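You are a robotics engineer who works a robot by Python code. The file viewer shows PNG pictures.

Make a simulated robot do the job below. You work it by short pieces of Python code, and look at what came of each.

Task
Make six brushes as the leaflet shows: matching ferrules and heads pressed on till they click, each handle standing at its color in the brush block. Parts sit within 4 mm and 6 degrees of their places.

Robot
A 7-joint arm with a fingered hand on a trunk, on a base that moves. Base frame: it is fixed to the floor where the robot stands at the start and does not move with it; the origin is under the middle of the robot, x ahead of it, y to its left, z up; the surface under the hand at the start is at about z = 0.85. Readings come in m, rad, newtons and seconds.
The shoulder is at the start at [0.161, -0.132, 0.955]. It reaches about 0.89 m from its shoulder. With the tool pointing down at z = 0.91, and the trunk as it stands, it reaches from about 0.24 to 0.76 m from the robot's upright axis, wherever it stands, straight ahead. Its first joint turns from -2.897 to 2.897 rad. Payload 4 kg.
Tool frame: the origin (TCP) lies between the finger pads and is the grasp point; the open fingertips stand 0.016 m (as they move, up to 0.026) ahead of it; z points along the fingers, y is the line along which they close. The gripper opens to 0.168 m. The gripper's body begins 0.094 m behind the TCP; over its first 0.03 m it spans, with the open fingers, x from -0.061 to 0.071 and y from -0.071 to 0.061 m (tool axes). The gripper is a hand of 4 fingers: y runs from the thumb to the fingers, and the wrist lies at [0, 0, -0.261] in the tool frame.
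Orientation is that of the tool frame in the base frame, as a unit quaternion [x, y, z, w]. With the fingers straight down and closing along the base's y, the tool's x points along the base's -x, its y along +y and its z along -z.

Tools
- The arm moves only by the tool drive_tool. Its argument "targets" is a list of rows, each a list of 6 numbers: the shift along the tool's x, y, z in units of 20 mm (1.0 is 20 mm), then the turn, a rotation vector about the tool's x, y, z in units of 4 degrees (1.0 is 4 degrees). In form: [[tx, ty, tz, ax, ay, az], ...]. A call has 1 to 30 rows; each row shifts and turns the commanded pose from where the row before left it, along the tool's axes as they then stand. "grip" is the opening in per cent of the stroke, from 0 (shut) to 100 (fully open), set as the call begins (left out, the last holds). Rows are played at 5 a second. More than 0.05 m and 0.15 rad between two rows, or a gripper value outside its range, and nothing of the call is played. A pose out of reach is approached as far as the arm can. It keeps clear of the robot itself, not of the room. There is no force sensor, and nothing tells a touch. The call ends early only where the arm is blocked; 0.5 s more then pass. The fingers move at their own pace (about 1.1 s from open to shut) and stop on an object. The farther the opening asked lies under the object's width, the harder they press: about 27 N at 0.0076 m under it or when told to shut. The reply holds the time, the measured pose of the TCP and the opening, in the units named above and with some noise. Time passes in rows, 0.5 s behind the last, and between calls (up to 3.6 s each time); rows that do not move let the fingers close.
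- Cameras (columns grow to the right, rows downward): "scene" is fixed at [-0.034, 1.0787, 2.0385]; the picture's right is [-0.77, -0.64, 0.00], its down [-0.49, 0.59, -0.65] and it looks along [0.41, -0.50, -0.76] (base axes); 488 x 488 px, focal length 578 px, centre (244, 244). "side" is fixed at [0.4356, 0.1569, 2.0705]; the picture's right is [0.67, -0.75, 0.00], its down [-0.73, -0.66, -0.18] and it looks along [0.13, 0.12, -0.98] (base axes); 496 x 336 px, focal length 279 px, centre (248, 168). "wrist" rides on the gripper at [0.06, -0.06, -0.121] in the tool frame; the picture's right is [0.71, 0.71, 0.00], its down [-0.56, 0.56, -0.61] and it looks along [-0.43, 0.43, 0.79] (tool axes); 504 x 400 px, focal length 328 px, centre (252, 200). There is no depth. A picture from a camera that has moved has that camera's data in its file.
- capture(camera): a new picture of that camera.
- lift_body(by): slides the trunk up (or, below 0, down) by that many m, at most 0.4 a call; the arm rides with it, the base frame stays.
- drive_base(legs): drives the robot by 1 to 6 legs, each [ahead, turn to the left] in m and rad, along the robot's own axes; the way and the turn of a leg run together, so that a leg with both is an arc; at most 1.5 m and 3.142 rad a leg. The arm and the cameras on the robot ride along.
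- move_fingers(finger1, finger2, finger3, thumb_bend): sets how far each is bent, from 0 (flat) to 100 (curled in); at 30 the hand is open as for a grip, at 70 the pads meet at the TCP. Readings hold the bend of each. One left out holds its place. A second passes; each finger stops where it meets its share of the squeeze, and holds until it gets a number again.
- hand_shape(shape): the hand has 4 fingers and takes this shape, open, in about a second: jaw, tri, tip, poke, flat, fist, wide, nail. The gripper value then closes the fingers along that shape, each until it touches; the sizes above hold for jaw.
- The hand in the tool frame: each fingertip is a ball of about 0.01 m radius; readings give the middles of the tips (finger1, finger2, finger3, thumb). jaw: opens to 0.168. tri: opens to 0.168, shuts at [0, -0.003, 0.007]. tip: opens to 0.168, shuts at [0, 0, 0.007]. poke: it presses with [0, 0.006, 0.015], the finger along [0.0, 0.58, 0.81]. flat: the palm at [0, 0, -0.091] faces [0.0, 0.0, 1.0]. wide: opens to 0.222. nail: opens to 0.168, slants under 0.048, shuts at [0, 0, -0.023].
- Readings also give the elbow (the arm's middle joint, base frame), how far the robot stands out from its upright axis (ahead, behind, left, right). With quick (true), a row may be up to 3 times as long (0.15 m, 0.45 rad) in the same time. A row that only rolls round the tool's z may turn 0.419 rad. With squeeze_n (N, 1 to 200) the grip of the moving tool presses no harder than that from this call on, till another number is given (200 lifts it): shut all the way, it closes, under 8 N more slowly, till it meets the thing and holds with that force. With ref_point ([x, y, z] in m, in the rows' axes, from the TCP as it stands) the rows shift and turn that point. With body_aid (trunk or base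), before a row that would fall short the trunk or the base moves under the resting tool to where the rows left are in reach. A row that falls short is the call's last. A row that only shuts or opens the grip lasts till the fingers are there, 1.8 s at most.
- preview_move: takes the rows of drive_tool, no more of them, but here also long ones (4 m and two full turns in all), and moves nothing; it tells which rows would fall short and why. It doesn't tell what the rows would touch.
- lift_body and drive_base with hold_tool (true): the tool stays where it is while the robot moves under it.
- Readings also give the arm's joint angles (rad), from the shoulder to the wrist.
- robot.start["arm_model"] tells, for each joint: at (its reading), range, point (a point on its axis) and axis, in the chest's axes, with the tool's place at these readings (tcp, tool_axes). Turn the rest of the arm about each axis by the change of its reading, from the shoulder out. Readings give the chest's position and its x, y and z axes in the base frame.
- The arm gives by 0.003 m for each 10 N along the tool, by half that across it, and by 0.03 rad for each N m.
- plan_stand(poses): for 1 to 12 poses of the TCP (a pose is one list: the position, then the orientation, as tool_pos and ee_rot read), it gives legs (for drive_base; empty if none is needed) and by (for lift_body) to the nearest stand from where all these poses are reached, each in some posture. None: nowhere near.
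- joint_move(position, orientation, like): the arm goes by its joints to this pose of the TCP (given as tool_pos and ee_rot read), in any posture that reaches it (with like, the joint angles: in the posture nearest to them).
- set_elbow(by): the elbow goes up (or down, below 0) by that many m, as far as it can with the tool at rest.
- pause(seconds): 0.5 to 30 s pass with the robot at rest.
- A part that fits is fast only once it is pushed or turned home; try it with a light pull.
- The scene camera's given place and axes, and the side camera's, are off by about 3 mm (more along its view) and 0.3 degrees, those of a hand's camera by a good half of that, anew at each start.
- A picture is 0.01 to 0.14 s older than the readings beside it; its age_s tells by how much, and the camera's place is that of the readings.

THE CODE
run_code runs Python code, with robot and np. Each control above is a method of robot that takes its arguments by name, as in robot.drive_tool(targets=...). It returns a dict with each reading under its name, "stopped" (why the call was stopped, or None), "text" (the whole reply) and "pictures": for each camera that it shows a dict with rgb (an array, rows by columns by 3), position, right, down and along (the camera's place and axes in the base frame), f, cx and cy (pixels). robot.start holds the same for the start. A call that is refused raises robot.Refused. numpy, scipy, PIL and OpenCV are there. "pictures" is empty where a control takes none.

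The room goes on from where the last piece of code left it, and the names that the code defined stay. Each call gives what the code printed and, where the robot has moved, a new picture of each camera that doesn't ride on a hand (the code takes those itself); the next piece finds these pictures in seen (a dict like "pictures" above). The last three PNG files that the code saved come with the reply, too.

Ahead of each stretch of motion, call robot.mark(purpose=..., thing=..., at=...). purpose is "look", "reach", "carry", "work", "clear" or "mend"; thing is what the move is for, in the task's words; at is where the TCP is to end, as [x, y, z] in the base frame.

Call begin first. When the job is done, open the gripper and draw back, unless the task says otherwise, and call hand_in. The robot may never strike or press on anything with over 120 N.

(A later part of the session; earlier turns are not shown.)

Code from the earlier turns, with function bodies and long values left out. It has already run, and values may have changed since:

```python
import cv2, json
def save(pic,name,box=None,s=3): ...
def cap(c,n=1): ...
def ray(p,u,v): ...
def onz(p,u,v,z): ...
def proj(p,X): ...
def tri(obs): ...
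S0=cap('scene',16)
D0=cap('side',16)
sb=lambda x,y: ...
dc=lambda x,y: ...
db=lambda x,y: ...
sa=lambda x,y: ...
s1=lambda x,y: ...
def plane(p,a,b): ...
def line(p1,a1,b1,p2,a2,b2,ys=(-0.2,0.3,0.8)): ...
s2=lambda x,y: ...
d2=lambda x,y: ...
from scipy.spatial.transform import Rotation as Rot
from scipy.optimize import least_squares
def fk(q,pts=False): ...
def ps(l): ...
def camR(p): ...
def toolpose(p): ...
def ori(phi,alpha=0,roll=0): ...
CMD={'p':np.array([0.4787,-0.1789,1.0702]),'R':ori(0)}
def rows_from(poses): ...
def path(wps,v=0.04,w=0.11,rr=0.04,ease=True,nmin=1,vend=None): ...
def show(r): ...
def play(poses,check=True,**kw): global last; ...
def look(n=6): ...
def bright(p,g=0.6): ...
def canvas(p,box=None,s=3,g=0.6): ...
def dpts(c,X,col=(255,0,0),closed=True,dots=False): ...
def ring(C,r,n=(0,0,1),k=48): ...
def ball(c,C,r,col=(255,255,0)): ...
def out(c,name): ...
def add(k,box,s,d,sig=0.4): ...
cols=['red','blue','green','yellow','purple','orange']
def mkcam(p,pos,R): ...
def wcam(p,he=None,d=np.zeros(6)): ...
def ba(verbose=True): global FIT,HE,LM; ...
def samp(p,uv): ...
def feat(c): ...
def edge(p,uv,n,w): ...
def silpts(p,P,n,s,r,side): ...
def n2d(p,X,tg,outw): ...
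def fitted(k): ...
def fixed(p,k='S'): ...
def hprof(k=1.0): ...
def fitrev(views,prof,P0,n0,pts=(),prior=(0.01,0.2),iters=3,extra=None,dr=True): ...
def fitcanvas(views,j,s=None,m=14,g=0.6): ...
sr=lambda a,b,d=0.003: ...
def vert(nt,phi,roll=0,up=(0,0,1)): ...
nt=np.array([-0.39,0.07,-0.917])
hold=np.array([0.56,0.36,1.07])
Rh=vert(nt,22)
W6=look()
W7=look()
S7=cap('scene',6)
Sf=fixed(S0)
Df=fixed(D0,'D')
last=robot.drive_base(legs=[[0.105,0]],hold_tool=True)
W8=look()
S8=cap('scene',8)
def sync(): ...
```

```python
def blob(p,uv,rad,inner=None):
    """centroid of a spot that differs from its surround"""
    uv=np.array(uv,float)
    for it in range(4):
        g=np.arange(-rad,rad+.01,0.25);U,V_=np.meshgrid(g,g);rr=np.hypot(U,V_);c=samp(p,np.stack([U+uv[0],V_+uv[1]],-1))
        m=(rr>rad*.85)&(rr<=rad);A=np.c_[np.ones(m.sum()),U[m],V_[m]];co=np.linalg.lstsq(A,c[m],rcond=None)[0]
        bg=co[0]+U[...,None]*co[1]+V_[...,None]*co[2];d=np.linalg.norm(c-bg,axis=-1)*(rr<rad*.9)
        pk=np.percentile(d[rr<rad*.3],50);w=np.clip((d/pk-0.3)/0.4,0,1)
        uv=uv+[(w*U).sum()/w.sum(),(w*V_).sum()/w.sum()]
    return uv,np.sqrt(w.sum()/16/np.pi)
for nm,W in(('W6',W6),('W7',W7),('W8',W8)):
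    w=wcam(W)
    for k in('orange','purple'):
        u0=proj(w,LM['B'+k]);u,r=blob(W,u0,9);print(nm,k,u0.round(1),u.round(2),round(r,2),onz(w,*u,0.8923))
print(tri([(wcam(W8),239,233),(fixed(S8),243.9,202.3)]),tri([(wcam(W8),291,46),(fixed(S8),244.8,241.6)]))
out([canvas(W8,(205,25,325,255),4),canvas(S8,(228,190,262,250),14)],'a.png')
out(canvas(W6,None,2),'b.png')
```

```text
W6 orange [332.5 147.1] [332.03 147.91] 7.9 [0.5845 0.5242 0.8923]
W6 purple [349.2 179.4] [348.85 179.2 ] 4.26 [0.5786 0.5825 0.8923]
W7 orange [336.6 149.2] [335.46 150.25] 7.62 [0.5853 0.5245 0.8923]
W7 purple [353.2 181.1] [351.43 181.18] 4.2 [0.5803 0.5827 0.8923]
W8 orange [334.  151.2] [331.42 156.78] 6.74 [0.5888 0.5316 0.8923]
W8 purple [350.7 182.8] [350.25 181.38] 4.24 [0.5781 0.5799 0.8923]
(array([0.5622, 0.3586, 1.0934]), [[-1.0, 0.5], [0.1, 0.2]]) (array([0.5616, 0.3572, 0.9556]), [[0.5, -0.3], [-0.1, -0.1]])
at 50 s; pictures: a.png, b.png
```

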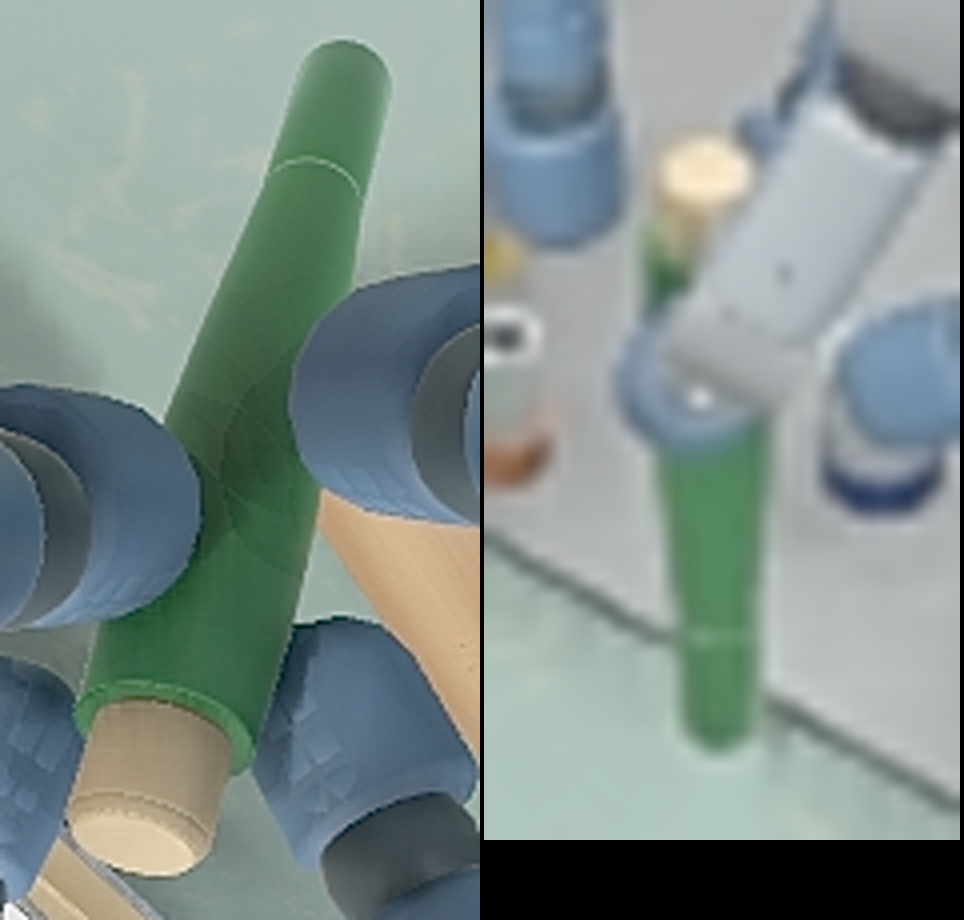

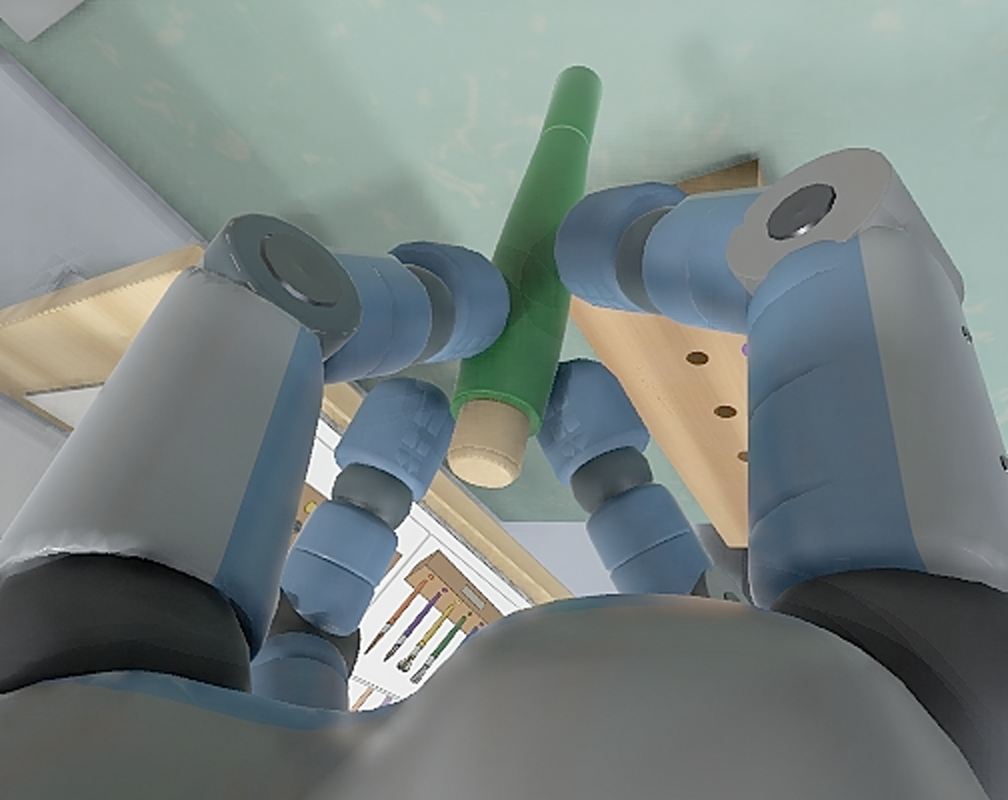

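```python
PS=np.array([0.016,0.02,0.034,0.048,0.06,0.072,0.084,0.096,0.108,0.15]);PR=np.array([10.3,10.53,11.1,10.87,10.47,9.82,8.9,7.87,7.05,6.9])*1e-3
cat=np.concatenate
def hviews(W,S,w=3):
    return [dict(p=wcam(W),sil=[(cat([sr(.018,.028,.002),sr(.062,.136)]),1),(cat([sr(.018,.04,.002),sr(.085,.136)]),-1)],rings=[(-0.016,0.0103,np.arange(-80,81,16))],w=w),
            dict(p=fixed(S),sil=[(sr(.07,.134),1),(sr(.07,.134),-1)],w=2,sig=0.3)]
V=hviews(W8,S8)
Pg,ng=fitrev(V,hprof(),[0.5622,0.3586,1.0934],[0,0.01,1],pts=[(fixed(S8),0,228+(706-484)/14,190+172/14,0.25)])
cs=[fitcanvas(V,0,4),fitcanvas(V,1,12,m=20)]
for c in cs:
    dpts(c,ring(Pg-ng*0.140,0.0068,ng),(255,255,0));dpts(c,ring(Pg-ng*0.108,0.0072,ng),(255,255,0));dpts(c,ring(Pg,0.007,ng),(255,255,0))
out(cs,'a.png')
print('in tool',W8['R'].T@(Pg-W8['t']),W8['R'].T@ng,W8['R'].T@(Pg-ng*.03-W8['t']))
```

```text
fit P [0.5626 0.3599 1.0958] n [0.0089 0.024  0.9997] lean deg 1.5 sd mm [0.33 0.49 0.41] sd deg [0.19 0.28] dr [0.43 0.12] med px [0.19 0.06]
in tool [-0.0141  0.0058 -0.02  ] [-0.4061  0.0862 -0.9097] [-0.0019  0.0033  0.0073]
at 50 s; pictures: a.png
```

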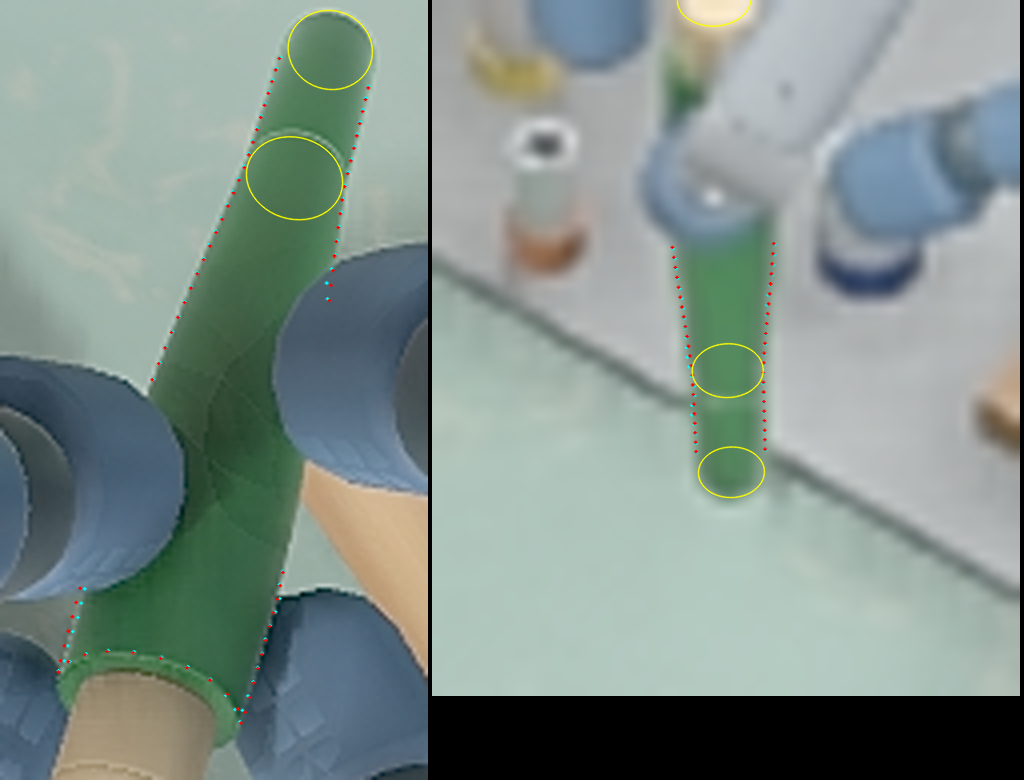

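```python
J1=np.array([0.1468,0.3321])
def az(p): return np.degrees(np.arctan2(p[1]-J1[1],p[0]-J1[0]))
nt=W8['R'].T@ng;bt=W8['R'].T@(Pg-ng*0.14-W8['t'])
hole=LM['Bgreen'].copy();Rp=vert(nt,az(hole))
hov=hole+[0,0,0.012]-Rp@bt
robot.mark(purpose='carry',thing='green handle',at=(hov-[0,0,0.042]).tolist())
play(path([(hov+[0,-0.01,0.04],Rp),(hov,Rp)],rr=0.03))
W9=look();S9=cap('scene',8);D9=cap('side',4)
V=hviews(W9,S9)
Pg,ng=fitrev(V,hprof(),W9['t']+W9['R']@(bt+nt*0.14),W9['R']@nt)
cs=[fitcanvas(V,0,4,m=30),fitcanvas(V,1,12,m=20)]
for c in cs:
    dpts(c,ring(Pg-ng*0.140,0.0068,ng),(255,255,0));dpts(c,ring(hole,0.008),(255,0,255))
out(cs,'a.png');out(canvas(W9,None,2),'b.png')
print('bottom-hole mm',(Pg-ng*.14-hole)*1e3)
```

```text
t 52.7 pos [0.5653, 0.6984, 1.0207] w 0.017 bend [60.0, 64.0, 60.0, 68.0] stopped None q [0.281, -1.286, 0.251, 1.768, 0.077, 0.698, -1.286] trunk [-0.588, 0.002]
tool [0.5657 0.6987 1.0219] err mm [-0.3234  1.9171  2.0191] rot err deg [-0.0444 -0.0379 -0.0361]
fit P [0.5679 0.7084 1.0465] n [0.0081 0.0261 0.9996] lean deg 1.6 sd mm [0.23 0.9  0.56] sd deg [0.13 0.48] dr [0.56 0.13] med px [0.3  0.18]
bottom-hole mm [-0.3018  2.0178 14.1957]
at 53 s; pictures: scene, side, a.png, b.png
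```

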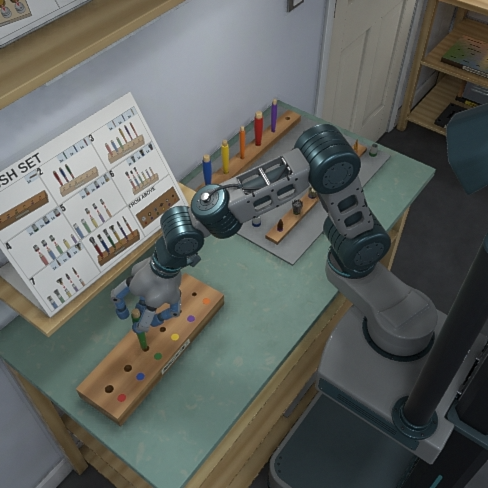

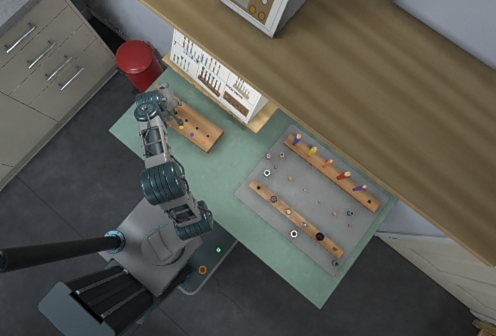

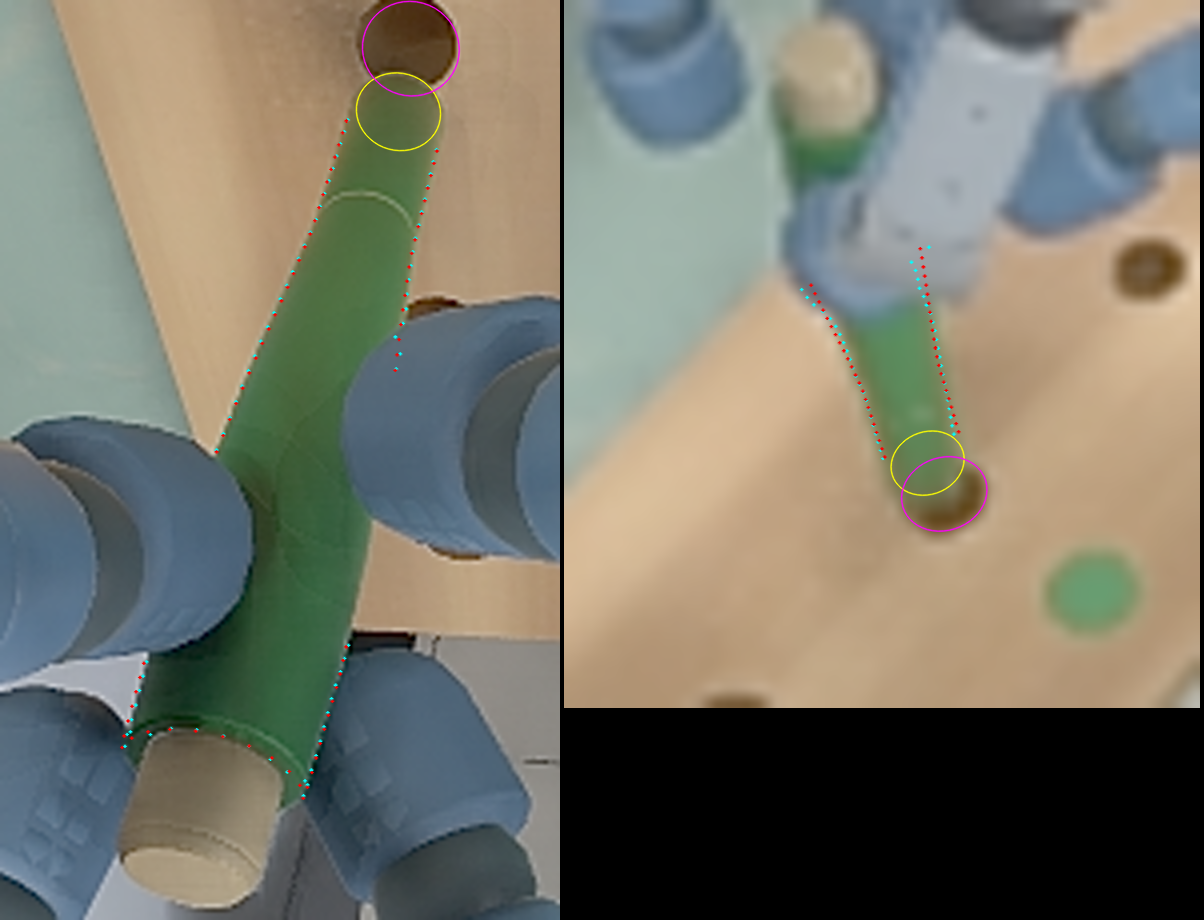

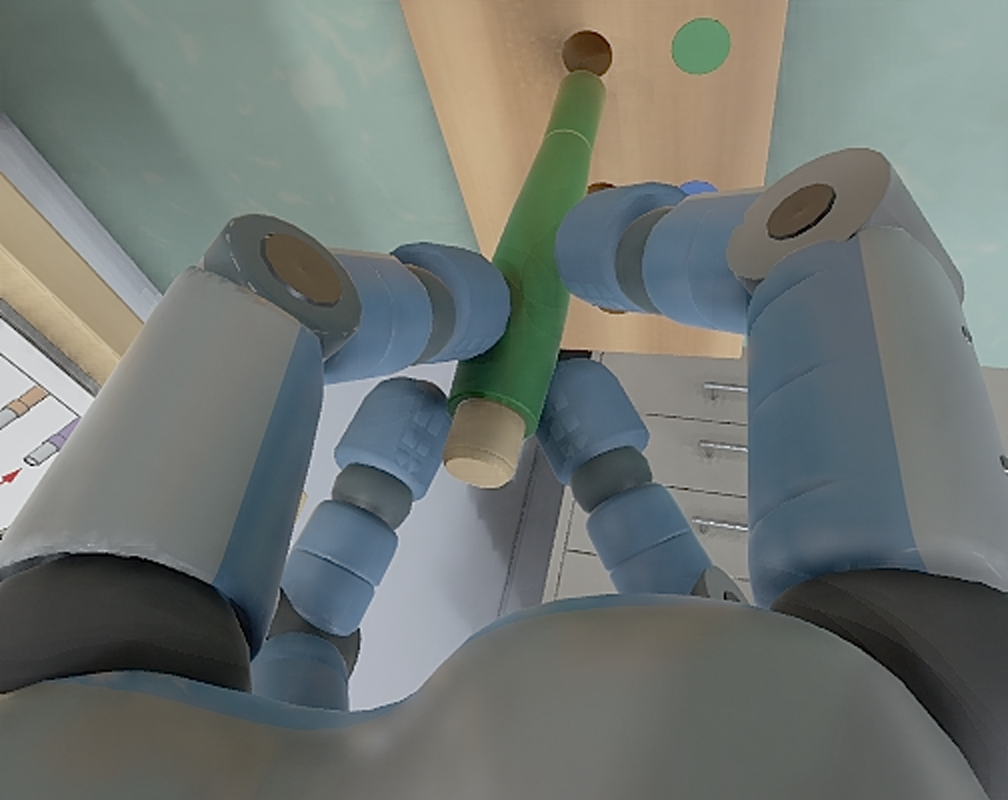

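```python
def fitcirc(p,C0,r0,ang=np.arange(0,360,10),w=4,fixr=None):
    C0=np.array(C0,float);x=np.array([0,0,r0]);up=np.array([0,0,1.])
    u=p['position']-C0;u[2]=0;u/=np.linalg.norm(u);t=np.radians(np.asarray(ang,float))[:,None];e=np.cos(t)*u+np.sin(t)*np.cross(up,u)
    mod=lambda x:n2d(p,C0+[x[0],x[1],0]+x[2]*e,np.cross(up,e),e)
    for it in range(3):
        a,nn=mod(x);o,g=edge(p,a,nn,max(w/(1+it),1.25));E=a+o[:,None]*nn;g=np.clip(g/np.median(g),0,1)
        x=least_squares(lambda x:np.r_[((mod(x)[0]-E)*nn).sum(1)*g/0.3,(x[2]-r0)/(fixr or 0.002)],x,x_scale=1e-3,loss='cauchy',f_scale=1.5).x
    fitcirc.med=np.median(np.abs(((mod(x)[0]-E)*nn).sum(1)))
    return C0+[x[0],x[1],0],x[2]
Sf=fixed(S0);HR={};DOT={};HOLE={}
for k in cols:
    C,r=fitcirc(Sf,LM['B'+k],0.008,w=2);HR[k]=r;HOLE[k]=C
    C2,r2=fitcirc(Sf,LM['B'+k]+[-0.036,-0.0035,0],0.0095,w=3);DOT[k]=C2;print(k,C,round(r*1e3,2),C2,round(r2*1e3,2))
w=wcam(W9);C,r=fitcirc(w,HOLE['green'],0.008,np.arange(-130,131,10));C2,r2=fitcirc(w,DOT['green'],0.0095);print(C-HOLE['green'],r,C2-DOT['green'],r2)
def shifted(w,d): return dict(w,position=w['position']+d)
def hviews(w,S,ww=3,s0=.095):
    return [dict(p=w,sil=[(cat([sr(.018,.028,.002),sr(.062,.136)]),1),(cat([sr(.018,.04,.002),sr(.09,.136)]),-1)],rings=[(-0.016,0.0103,np.arange(-80,81,16))],w=ww),
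            dict(p=fixed(S),sil=[(sr(s0,.134),1),(sr(s0,.134),-1)],w=2,sig=0.3)]
d=HOLE['green']-C
V=hviews(shifted(w,d),S9)
tp,_=blob(S9,proj(fixed(S9),Pg),5);print(tp,proj(fixed(S9),Pg))
V[1]['rings']=[(-0.001,0.0078,np.arange(90,271,30))]
Pg,ng=fitrev(V,hprof(),Pg,[0,0,1])
cs=[fitcanvas(V,0,4,m=30),fitcanvas(V,1,14,m=10)]
for c in cs:
    dpts(c,ring(Pg-ng*0.140,0.0068,ng),(255,255,0));dpts(c,ring(HOLE['green'],0.008),(255,0,255))
out(cs,'a.png')
print('bottom-hole mm',(Pg-ng*.14-HOLE['green'])*1e3)
```

```text
red [0.5551 0.8228 0.8923] 8.99 [0.5192 0.8194 0.8923] 8.47
blue [0.5607 0.763  0.8923] 8.29 [0.5249 0.7595 0.8923] 8.37
green [0.5665 0.7032 0.8923] 7.74 [0.5307 0.6997 0.8923] 8.19
yellow [0.572  0.6431 0.8923] 6.74 [0.536  0.6396 0.8923] 8.53
purple [0.5776 0.5832 0.8923] 6.07 [0.5417 0.5798 0.8923] 8.43
orange [0.5833 0.5233 0.8923] 5.03 [0.5472 0.5197 0.8923] 8.35
[ 0.0012 -0.0015  0.    ] 0.008232878269181388 [ 0.0015 -0.0013  0.    ] 0.008906789007494675
[133.526  311.6637] [133.5061 311.3109]
fit P [0.5662 0.7078 1.0478] n [0.0052 0.0135 0.9999] lean deg 0.8 sd mm [0.18 0.64 0.4 ] sd deg [0.1  0.33] dr [0.48 0.12] med px [0.28 0.09]
bottom-hole mm [-1.0301  2.7773 15.5131]
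at 53 s; pictures: a.png
```

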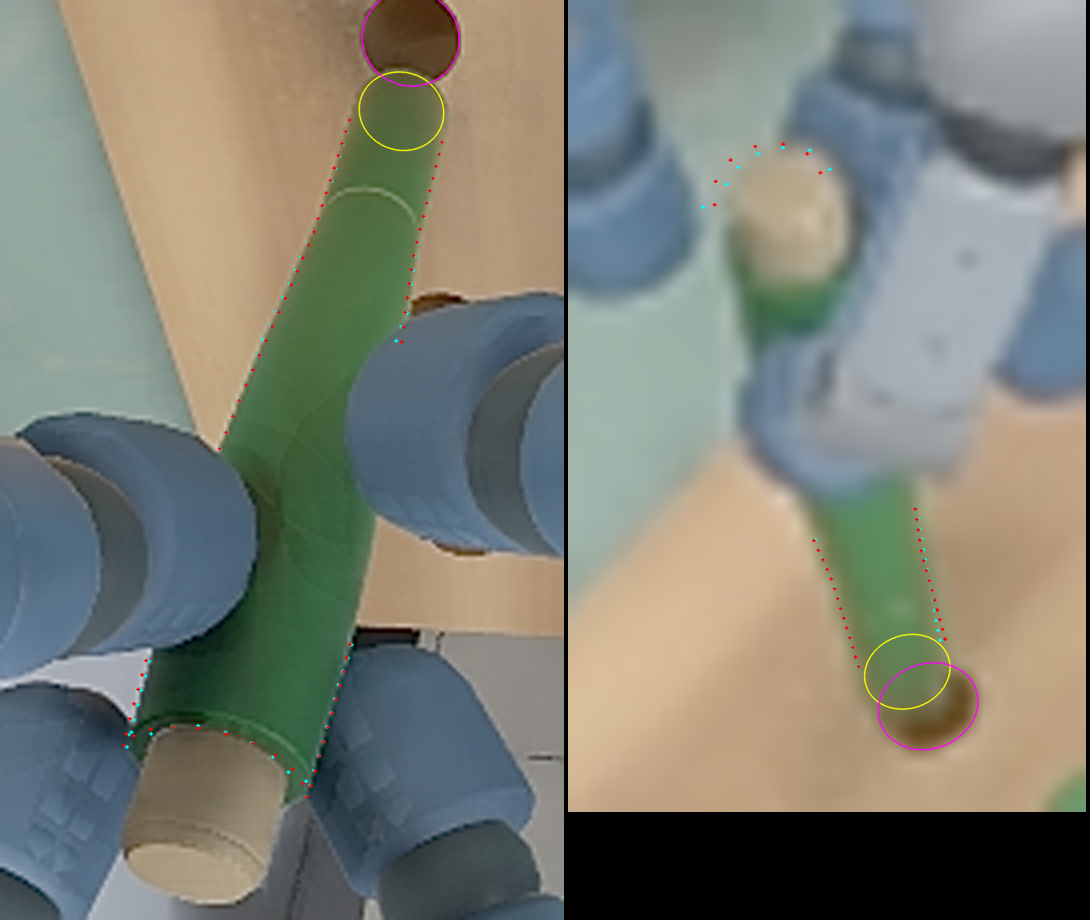

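```python
PR=PR+np.array([0.1,0.15,0.2,0.2,0.2,0.2,0.25,0.3,0.3,0.4])*1e-3
play(path([(CMD['p']+[0.0010,-0.0025,-0.0115],None)],v=0.01))
def handlefit(k,P0,n0,kk=1.0,s0=.095,ang=np.arange(-110,111,10)):
    W=look();S=cap('scene',8);w=wcam(W)
    C,r=fitcirc(w,DOT[k],0.009);d=DOT[k]-C;print('dot shift',d*1e3,r,fitcirc.med)
    C2,r=fitcirc(shifted(w,d),HOLE[k],HR[k]+0.0005,ang,w=2,fixr=0.0002);print('hole',(HOLE[k]-C2)*1e3,r,fitcirc.med)
    V=hviews(shifted(w,d),S,s0=s0);V[0]['rings']=[(-0.016,0.0104*kk,np.arange(-80,81,16))]
    P,n=fitrev(V,hprof(kk),P0,n0,prior=(0.003,0.015))
    cs=[fitcanvas(V,0,4,m=30),fitcanvas(V,1,14,m=16)]
    for c in cs:
        dpts(c,ring(P-n*0.140,0.007*kk,n),(255,255,0));dpts(c,ring(HOLE[k],HR[k]+0.0005),(255,0,255))
    out(cs,'a.png');print('bottom-hole mm',(P-n*.14-HOLE[k])*1e3)
    return P,n,W,S
Pg,ng,W10,S10=handlefit('green',Pg+[0.001,-0.0025,-0.0115],[0,0,1])
```

```text
t 53.8 pos [0.567, 0.6953, 1.0093] w 0.017 bend [60.0, 64.0, 60.0, 68.0] stopped None q [0.293, -1.292, 0.264, 1.794, 0.07, 0.656, -1.288] trunk [-0.588, 0.002]
tool [0.567  0.6956 1.0086] err mm [0.0107 1.3619 0.227 ] rot err deg [ 0.021  -0.1585 -0.1151]
dot shift [-1.9034  1.6017  0.    ] 0.008840513597515502 0.04532702798040392
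hole [0.3692 0.1528 0.    ] 0.008329409337735046 0.12051119262021201
fit P [0.5667 0.7041 1.0354] n [0.0021 0.0063 1.    ] lean deg 0.4 sd mm [0.23 0.87 0.52] sd deg [0.12 0.44] dr [ 0.23 -0.27] med px [0.28 0.06]
bottom-hole mm [-0.0687  0.0484  3.0901]
at 54 s; pictures: scene, side, a.png
```

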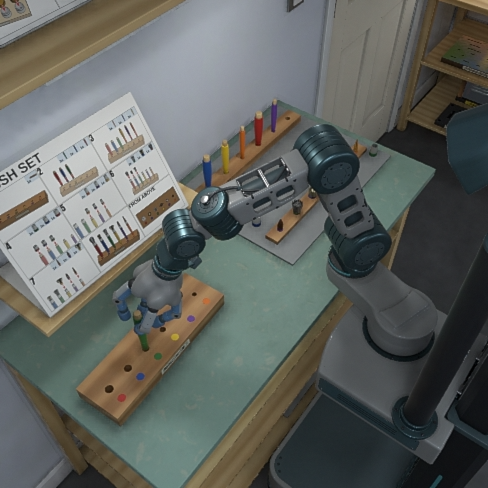

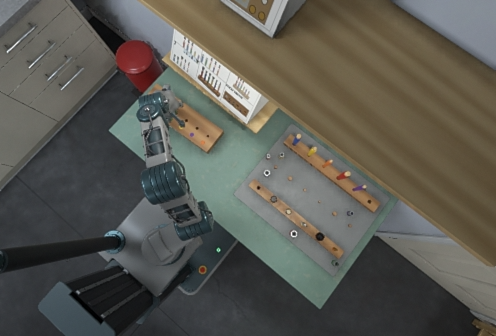

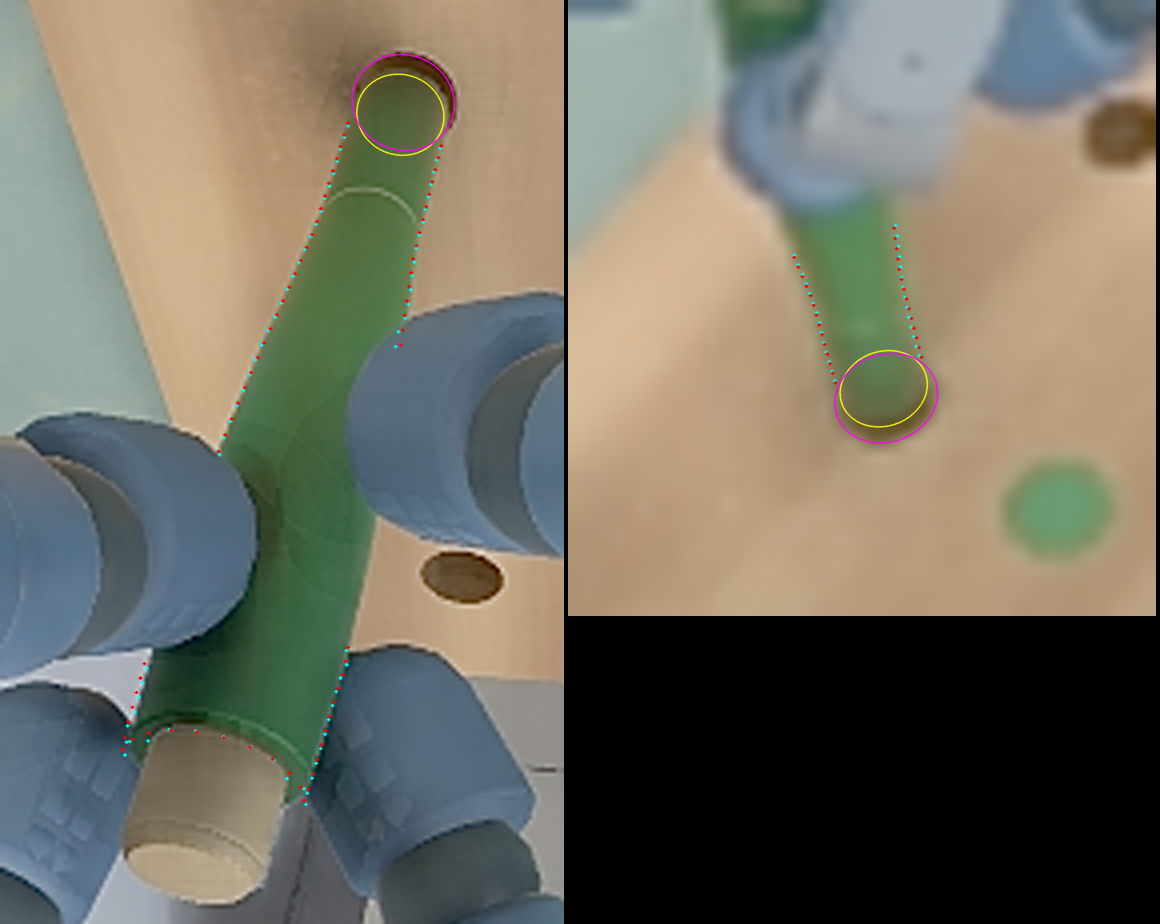

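```python
def inhand(Wa,Wb,box=(215,180,285,250)):
    a=bright(Wa).astype(np.float32).mean(-1)[box[1]:box[3],box[0]:box[2]];b=bright(Wb).astype(np.float32).mean(-1)[box[1]:box[3],box[0]:box[2]]
    return np.round(cv2.phaseCorrelate(a,b,cv2.createHanningWindow(a.shape[::-1],cv2.CV_32F))[0],2)
play(path([(CMD['p']+[0,0,-0.031],None)],v=0.008))
W11=look();print(inhand(W10,W11),last['fingertips'])
out([canvas(W10,(205,20,325,255),4),canvas(W11,(205,20,325,255),4)],'a.png')
```

```text
t 55.6 pos [0.5667, 0.6938, 0.9787] w 0.0169 bend [60.0, 64.0, 60.0, 68.0] stopped None q [0.346, -1.349, 0.337, 1.798, 0.068, 0.578, -1.278] trunk [-0.588, 0.002]
tool [0.5672 0.6955 0.9786] err mm [0.1524 1.2193 1.2239] rot err deg [ 0.019  -0.16   -0.1821]
[0.06 1.1 ] [[0.0303, -0.0001, 0.0068], [-0.0004, 0.0224, 0.0067], [-0.0312, 0.0002, 0.0075], [0.0004, -0.0109, 0.0064]]
at 56 s; pictures: scene, side, a.png
```

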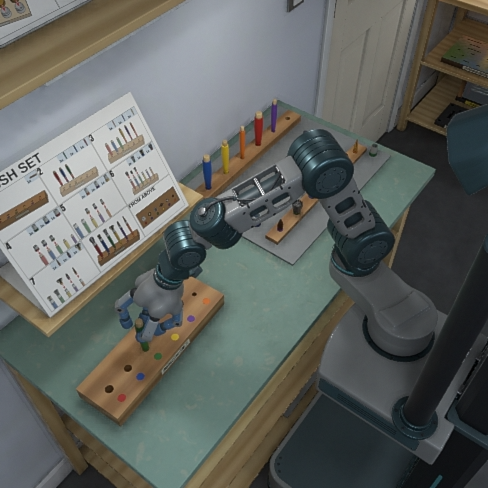

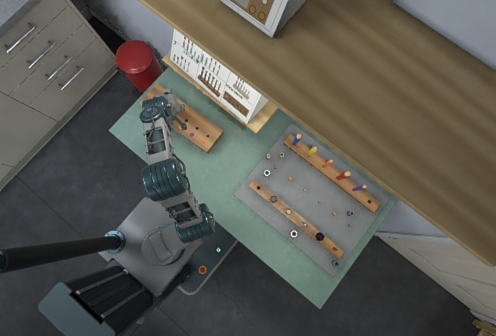

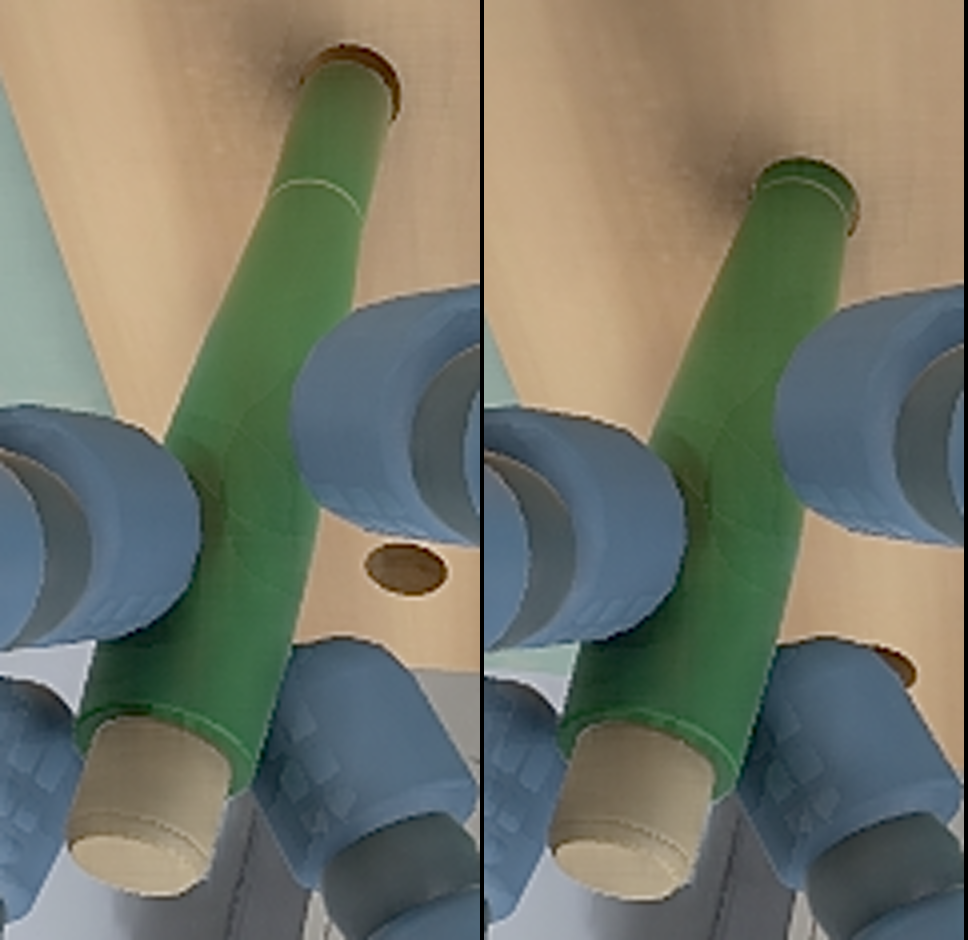

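```python
robot.mark(purpose='work',thing='green handle',at=(CMD['p']-[0,0,0.002]).tolist())
play(path([(CMD['p']+[0,0,-0.002],None)],v=0.008))
W12=look();print(inhand(W11,W12),inhand(W11,W12,(265,45,310,85)),last['fingertips'])
out([canvas(W11,(205,20,325,255),4),canvas(W12,(205,20,325,255),4)],'a.png')
```

```text
t 56.3 pos [0.5666, 0.6944, 0.9776] w 0.0168 bend [60.0, 64.0, 60.0, 68.0] stopped None q [0.347, -1.351, 0.337, 1.803, 0.068, 0.572, -1.278] trunk [-0.588, 0.002]
tool [0.567  0.6946 0.9775] err mm [-0.0075  0.3733  2.1283] rot err deg [ 0.1166 -0.1607 -0.1529]
[-0.52  1.93] [-0.12  1.56] [[0.0303, -0.0001, 0.0068], [-0.0001, 0.0234, 0.0056], [-0.0312, 0.0002, 0.0075], [0.0002, -0.0105, 0.0052]]
at 56 s; pictures: scene, side, a.png
```

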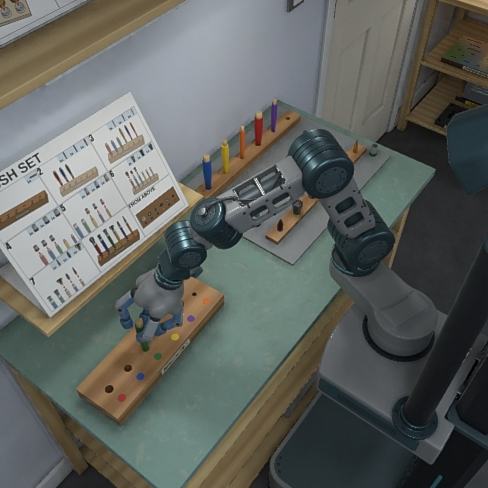

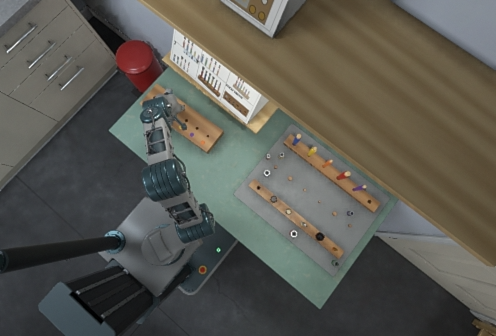

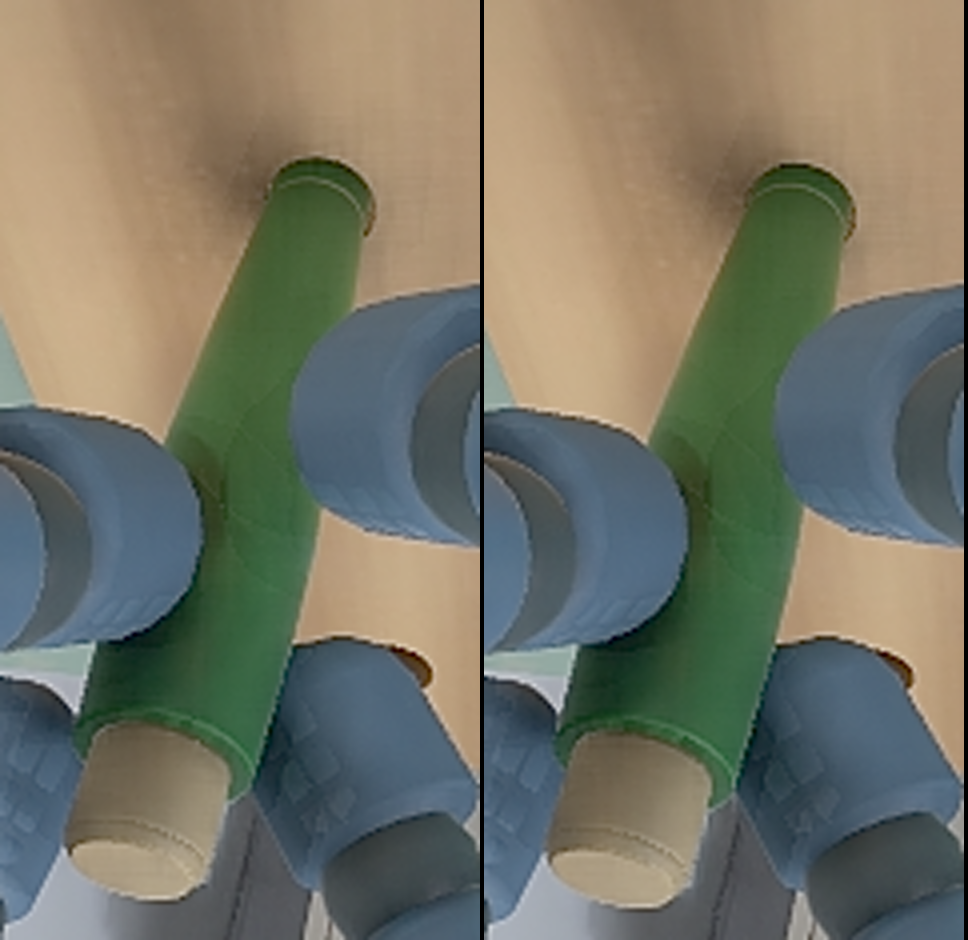

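```python
def still(n): return [(CMD['p'].copy(),CMD['R'].copy())]*n
Rg=ori(-32,22);Cg=np.array([*LM['Tred'][:2],0.973]);G=Cg-Rg[:,2]*0.007;pre=G+[0,0,0.062]
robot.mark(purpose='clear',thing='green handle',at=(CMD['p']+[0,0,0.07]).tolist())
ps_=still(2)+path([(CMD['p']+[0,0,0.085],None),([0.57,0.33,1.08],ori(0,22)),(pre+[-0.02,0.015,0.025],Rg),(pre,Rg)],rr=0.035)
play(ps_[:6],grip=33,check=True) if False else None
print(len(ps_))
```

```text
27
at 56 s; pictures: none, as the robot has not moved
```

```python
play(still(2)+path([(CMD['p']+[0,0,0.075],None)],v=0.03),grip=33)
W13=look();S13=cap('scene',6)
robot.mark(purpose='reach',thing='red handle',at=G.tolist())
play(path([([0.565,0.34,1.08],ori(0,22)),(pre+[-0.025,0.02,0.03],Rg),(pre,Rg)],rr=0.05))
W14=look();S14=cap('scene',8)
c=canvas(wcam(W14),None,2);g=LM['Tred']
dpts(c,ring(g,0.009));dpts(c,ring(g-[0,0,0.016],0.013));dpts(c,ring([*g[:2],0.8845],0.010));out(c,'a.png')
out(canvas(W13,None,2),'b.png')
```

```text
t 59.1 pos [0.5655, 0.6943, 1.0504] w 0.0566 bend [57.0, 57.0, 57.0, 56.0] stopped None q [0.302, -1.302, 0.218, 1.7, 0.08, 0.798, -1.302] trunk [-0.588, 0.002]
tool [0.5665 0.6934 1.0514] err mm [-0.4769 -0.806   0.9531] rot err deg [ 0.0203 -0.0361 -0.0595]
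t 64.2 pos [0.8175, -0.0205, 1.0394] w 0.0566 bend [57.0, 57.0, 57.0, 56.0] stopped None q [0.742, -0.328, 0.81, 0.806, 0.169, 1.147, -1.553] trunk [-0.588, 0.002]
tool [ 0.8172 -0.0203  1.0401] err mm [-0.4445  0.3262 -1.4042] rot err deg [0.0775 0.1998 0.0805]
at 64 s; pictures: scene, side, a.png, b.png
```

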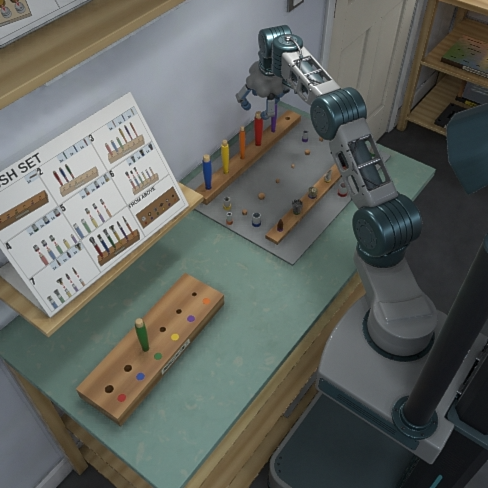

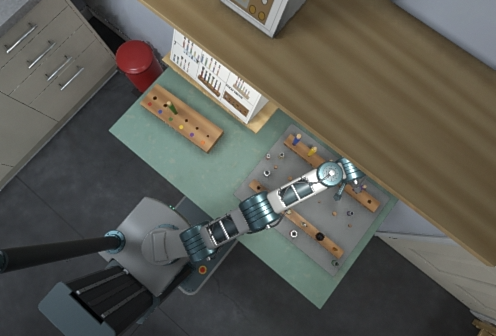

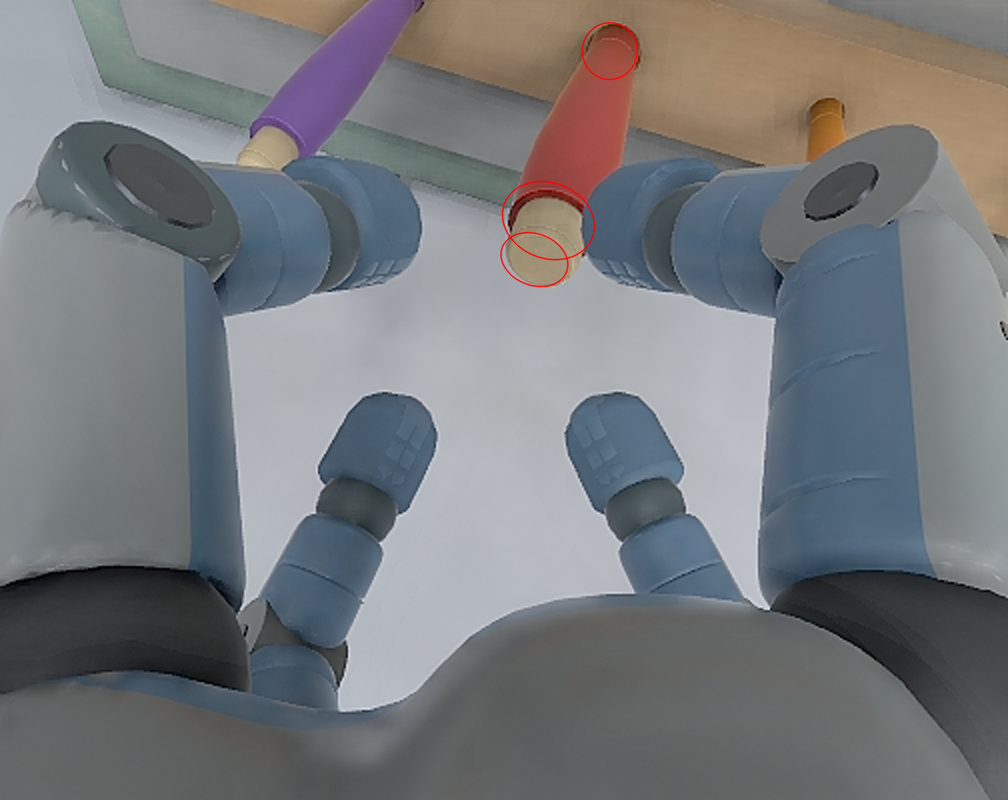

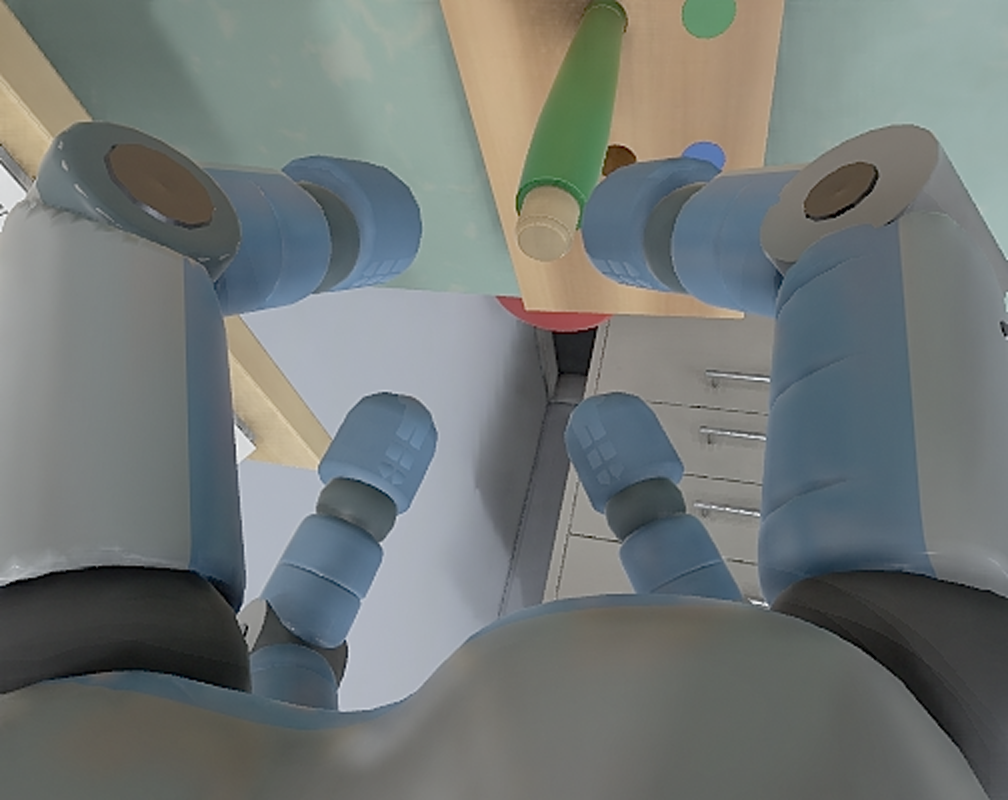

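```python
G=G+wcam(W14)['right']*0.0008*np.array([1,1,0])
play(path([(G,Rg)],v=0.02))
W15=look()
last=robot.move_fingers(finger2=78,thumb_bend=78);show(last);print(last['fingertips'])
W16=look()
out([canvas(W15,(190,20,345,255),3),canvas(W16,(190,20,345,255),3)],'a.png')
```

```text
t 65.6 pos [0.8167, -0.0183, 0.978] w 0.0566 bend [57.0, 57.0, 57.0, 56.0] stopped None q [0.836, -0.449, 0.838, 0.969, 0.14, 0.956, -1.487] trunk [-0.588, 0.002]
tool [ 0.8159 -0.0183  0.979 ] err mm [-1.5914  1.5831 -0.5196] rot err deg [ 0.0443  0.2567 -0.0332]
t 66.9 pos [0.8171, -0.019, 0.9801] w 0.0246 bend [57.0, 63.0, 57.0, 68.0] stopped None q [0.836, -0.447, 0.838, 0.967, 0.138, 0.958, -1.487] trunk [-0.588, 0.002]
[[0.0373, -0.0002, 0.0068], [-0.0005, 0.0242, 0.0067], [-0.0378, -0.0006, 0.0077], [0.0001, -0.0131, 0.0075]]
tool [ 0.8171 -0.02    0.9794] err mm [-0.4015 -0.1281 -0.0803] rot err deg [-0.028  -0.0531  0.0651]
at 67 s; pictures: scene, side, a.png
```

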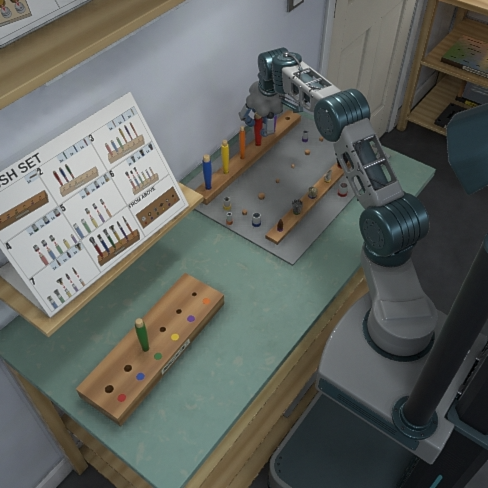

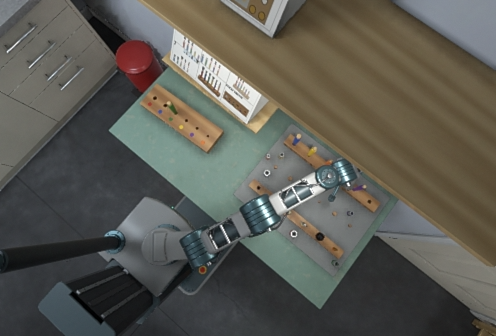

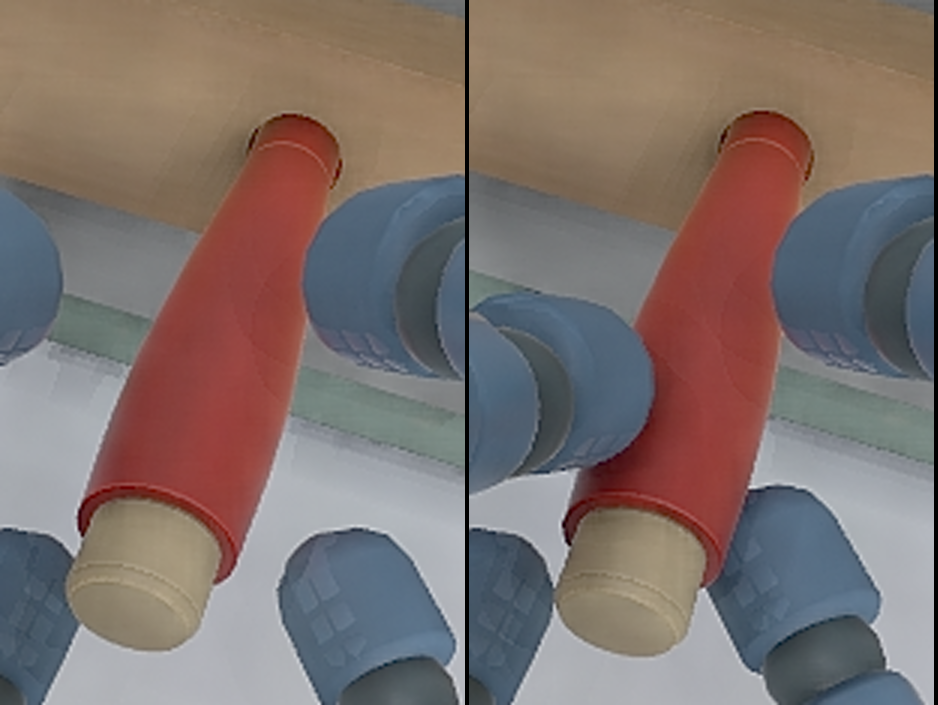

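```python
def wonly(W,kk,P0t,n0t,extra=None):
    w=wcam(W);V=[dict(p=w,sil=[(cat([sr(.018,.026,.002),sr(.062,.108)]),1),(cat([sr(.018,.036,.002),sr(.09,.108)]),-1)],rings=[(-0.016,0.0104*kk,np.arange(-80,81,16))],w=5)]
    return V,fitrev(V,hprof(kk),P0t,n0t,prior=(0.003,0.04),extra=extra)
KK={'green':1.0,'red':1.17,'blue':1.08,'yellow':0.87,'purple':0.77,'orange':0.64}
w=wcam(W15);Kr=fitcirc(w,[*LM['Tred'][:2],0.8845],0.0095,np.arange(-100,101,10),w=3,fixr=0.0003)[0];print(Kr)
V,(P,n)=wonly(W15,1.17,LM['Tred'],[0,0,1],extra=lambda P,n:np.r_[(P-n*0.1155-Kr)/0.0007]);c1=fitcanvas(V,0,3)
print('before',W15['R'].T@(P-n*.027-W15['t']))
w=wcam(W16);Kr=fitcirc(w,[*LM['Tred'][:2],0.8845],0.0095,np.arange(-100,101,10),w=3,fixr=0.0003)[0];print(Kr)
V,(P,n)=wonly(W16,1.17,P+W16['R']@[0,0.004,0],[0.01,0.03,1],extra=lambda P,n:np.r_[(P-n*0.1155-Kr)/0.0007]);out([c1,fitcanvas(V,0,3)],'a.png')
nt=W16['R'].T@n;bt=W16['R'].T@(P-n*0.14-W16['t']);print(nt,bt,bt+nt*.113)
```

```text
[ 0.8188 -0.0199  0.8845]
fit P [ 0.8221 -0.02    1.    ] n [0.0302 0.0021 0.9995] lean deg 1.7 sd mm [0.87 0.09 0.61] sd deg [0.52 0.1 ] dr [0.3] med px [0.22]
before [-0.0029  0.0014  0.0076]
[ 0.8198 -0.0214  0.8845]
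fit P [ 0.8269 -0.0185  1.0001] n [0.061  0.0303 0.9977] lean deg 3.9 sd mm [1.17 0.1  0.81] sd deg [0.66 0.12] dr [0.41] med px [0.25]
[-0.4078  0.058  -0.9112] [ 0.0424 -0.0017  0.1112] [-0.0037  0.0049  0.0082]
at 67 s; pictures: a.png
```

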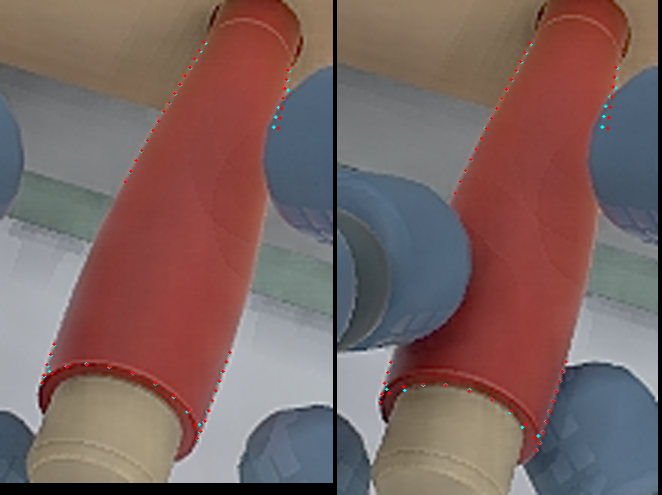

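```python
n=np.array([0.031,0.028,0.999]);n/=np.linalg.norm(n);nt=W16['R'].T@n;bt=W16['R'].T@(Kr-n*0.025-W16['t']);print(nt,bt)
k='red';Rp=vert(nt,az(HOLE[k]));hov=HOLE[k]+[0,0,0.009]-Rp@bt
robot.mark(purpose='carry',thing='red handle',at=(hov-[0,0,0.035]).tolist())
up1=CMD['p']+n*0.058
play(path([(up1,None),([0.72,0.03,1.07],vert(nt,-25)),([0.55,0.33,1.07],vert(nt,5)),([0.485,0.68,1.07],vert(nt,42)),(hov+[-0.01,-0.005,0.045],Rp),(hov,Rp)],rr=0.05,v=0.042)if False else
     path([(up1,None),([0.72,0.03,1.07],vert(nt,-25)),([0.55,0.33,1.07],vert(nt,5)),([0.48,0.70,1.07],vert(nt,45)),(hov+[-0.003,-0.002,0.045],Rp),(hov,Rp)],rr=0.02,v=0.042))
W=look();P0=W['t']+W['R']@(bt+nt*0.14)
Pg,ng,W17,S17=handlefit(k,P0,W['R']@nt,KK[k],ang=np.arange(-130,131,10))
out(canvas(W17,None,2),'b.png')
```

```text
[-0.3859  0.0402 -0.9217] [ 0.0425 -0.0007  0.1121]
t 73.2 pos [0.5579, 0.8188, 1.0204] w 0.0238 bend [57.0, 62.0, 57.0, 69.0] stopped None q [0.059, -1.168, 0.529, 1.344, 0.099, 0.873, -1.379] trunk [-0.588, 0.002]
tool [0.5585 0.8172 1.0211] err mm [ 2.8216  0.1745 -0.034 ] rot err deg [0.0982 0.3067 0.0973]
tool [0.5585 0.8172 1.0211] err mm [ 2.8216  0.1745 -0.034 ] rot err deg [0.0982 0.3067 0.0973]
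dot shift [-2.701   3.5537  0.    ] 0.008846482980292484 0.04121690126449819
hole [0.6048 0.2199 0.    ] 0.009564261211909255 0.04927438163806169
fit P [0.5569 0.8283 1.0381] n [0.0077 0.0163 0.9998] lean deg 1.0 sd mm [0.26 1.15 0.83] sd deg [0.14 0.59] dr [ 0.03 -0.45] med px [0.37 0.06]
bottom-hole mm [0.6865 3.2731 5.7827]
at 73 s; pictures: scene, side, a.png, b.png
```

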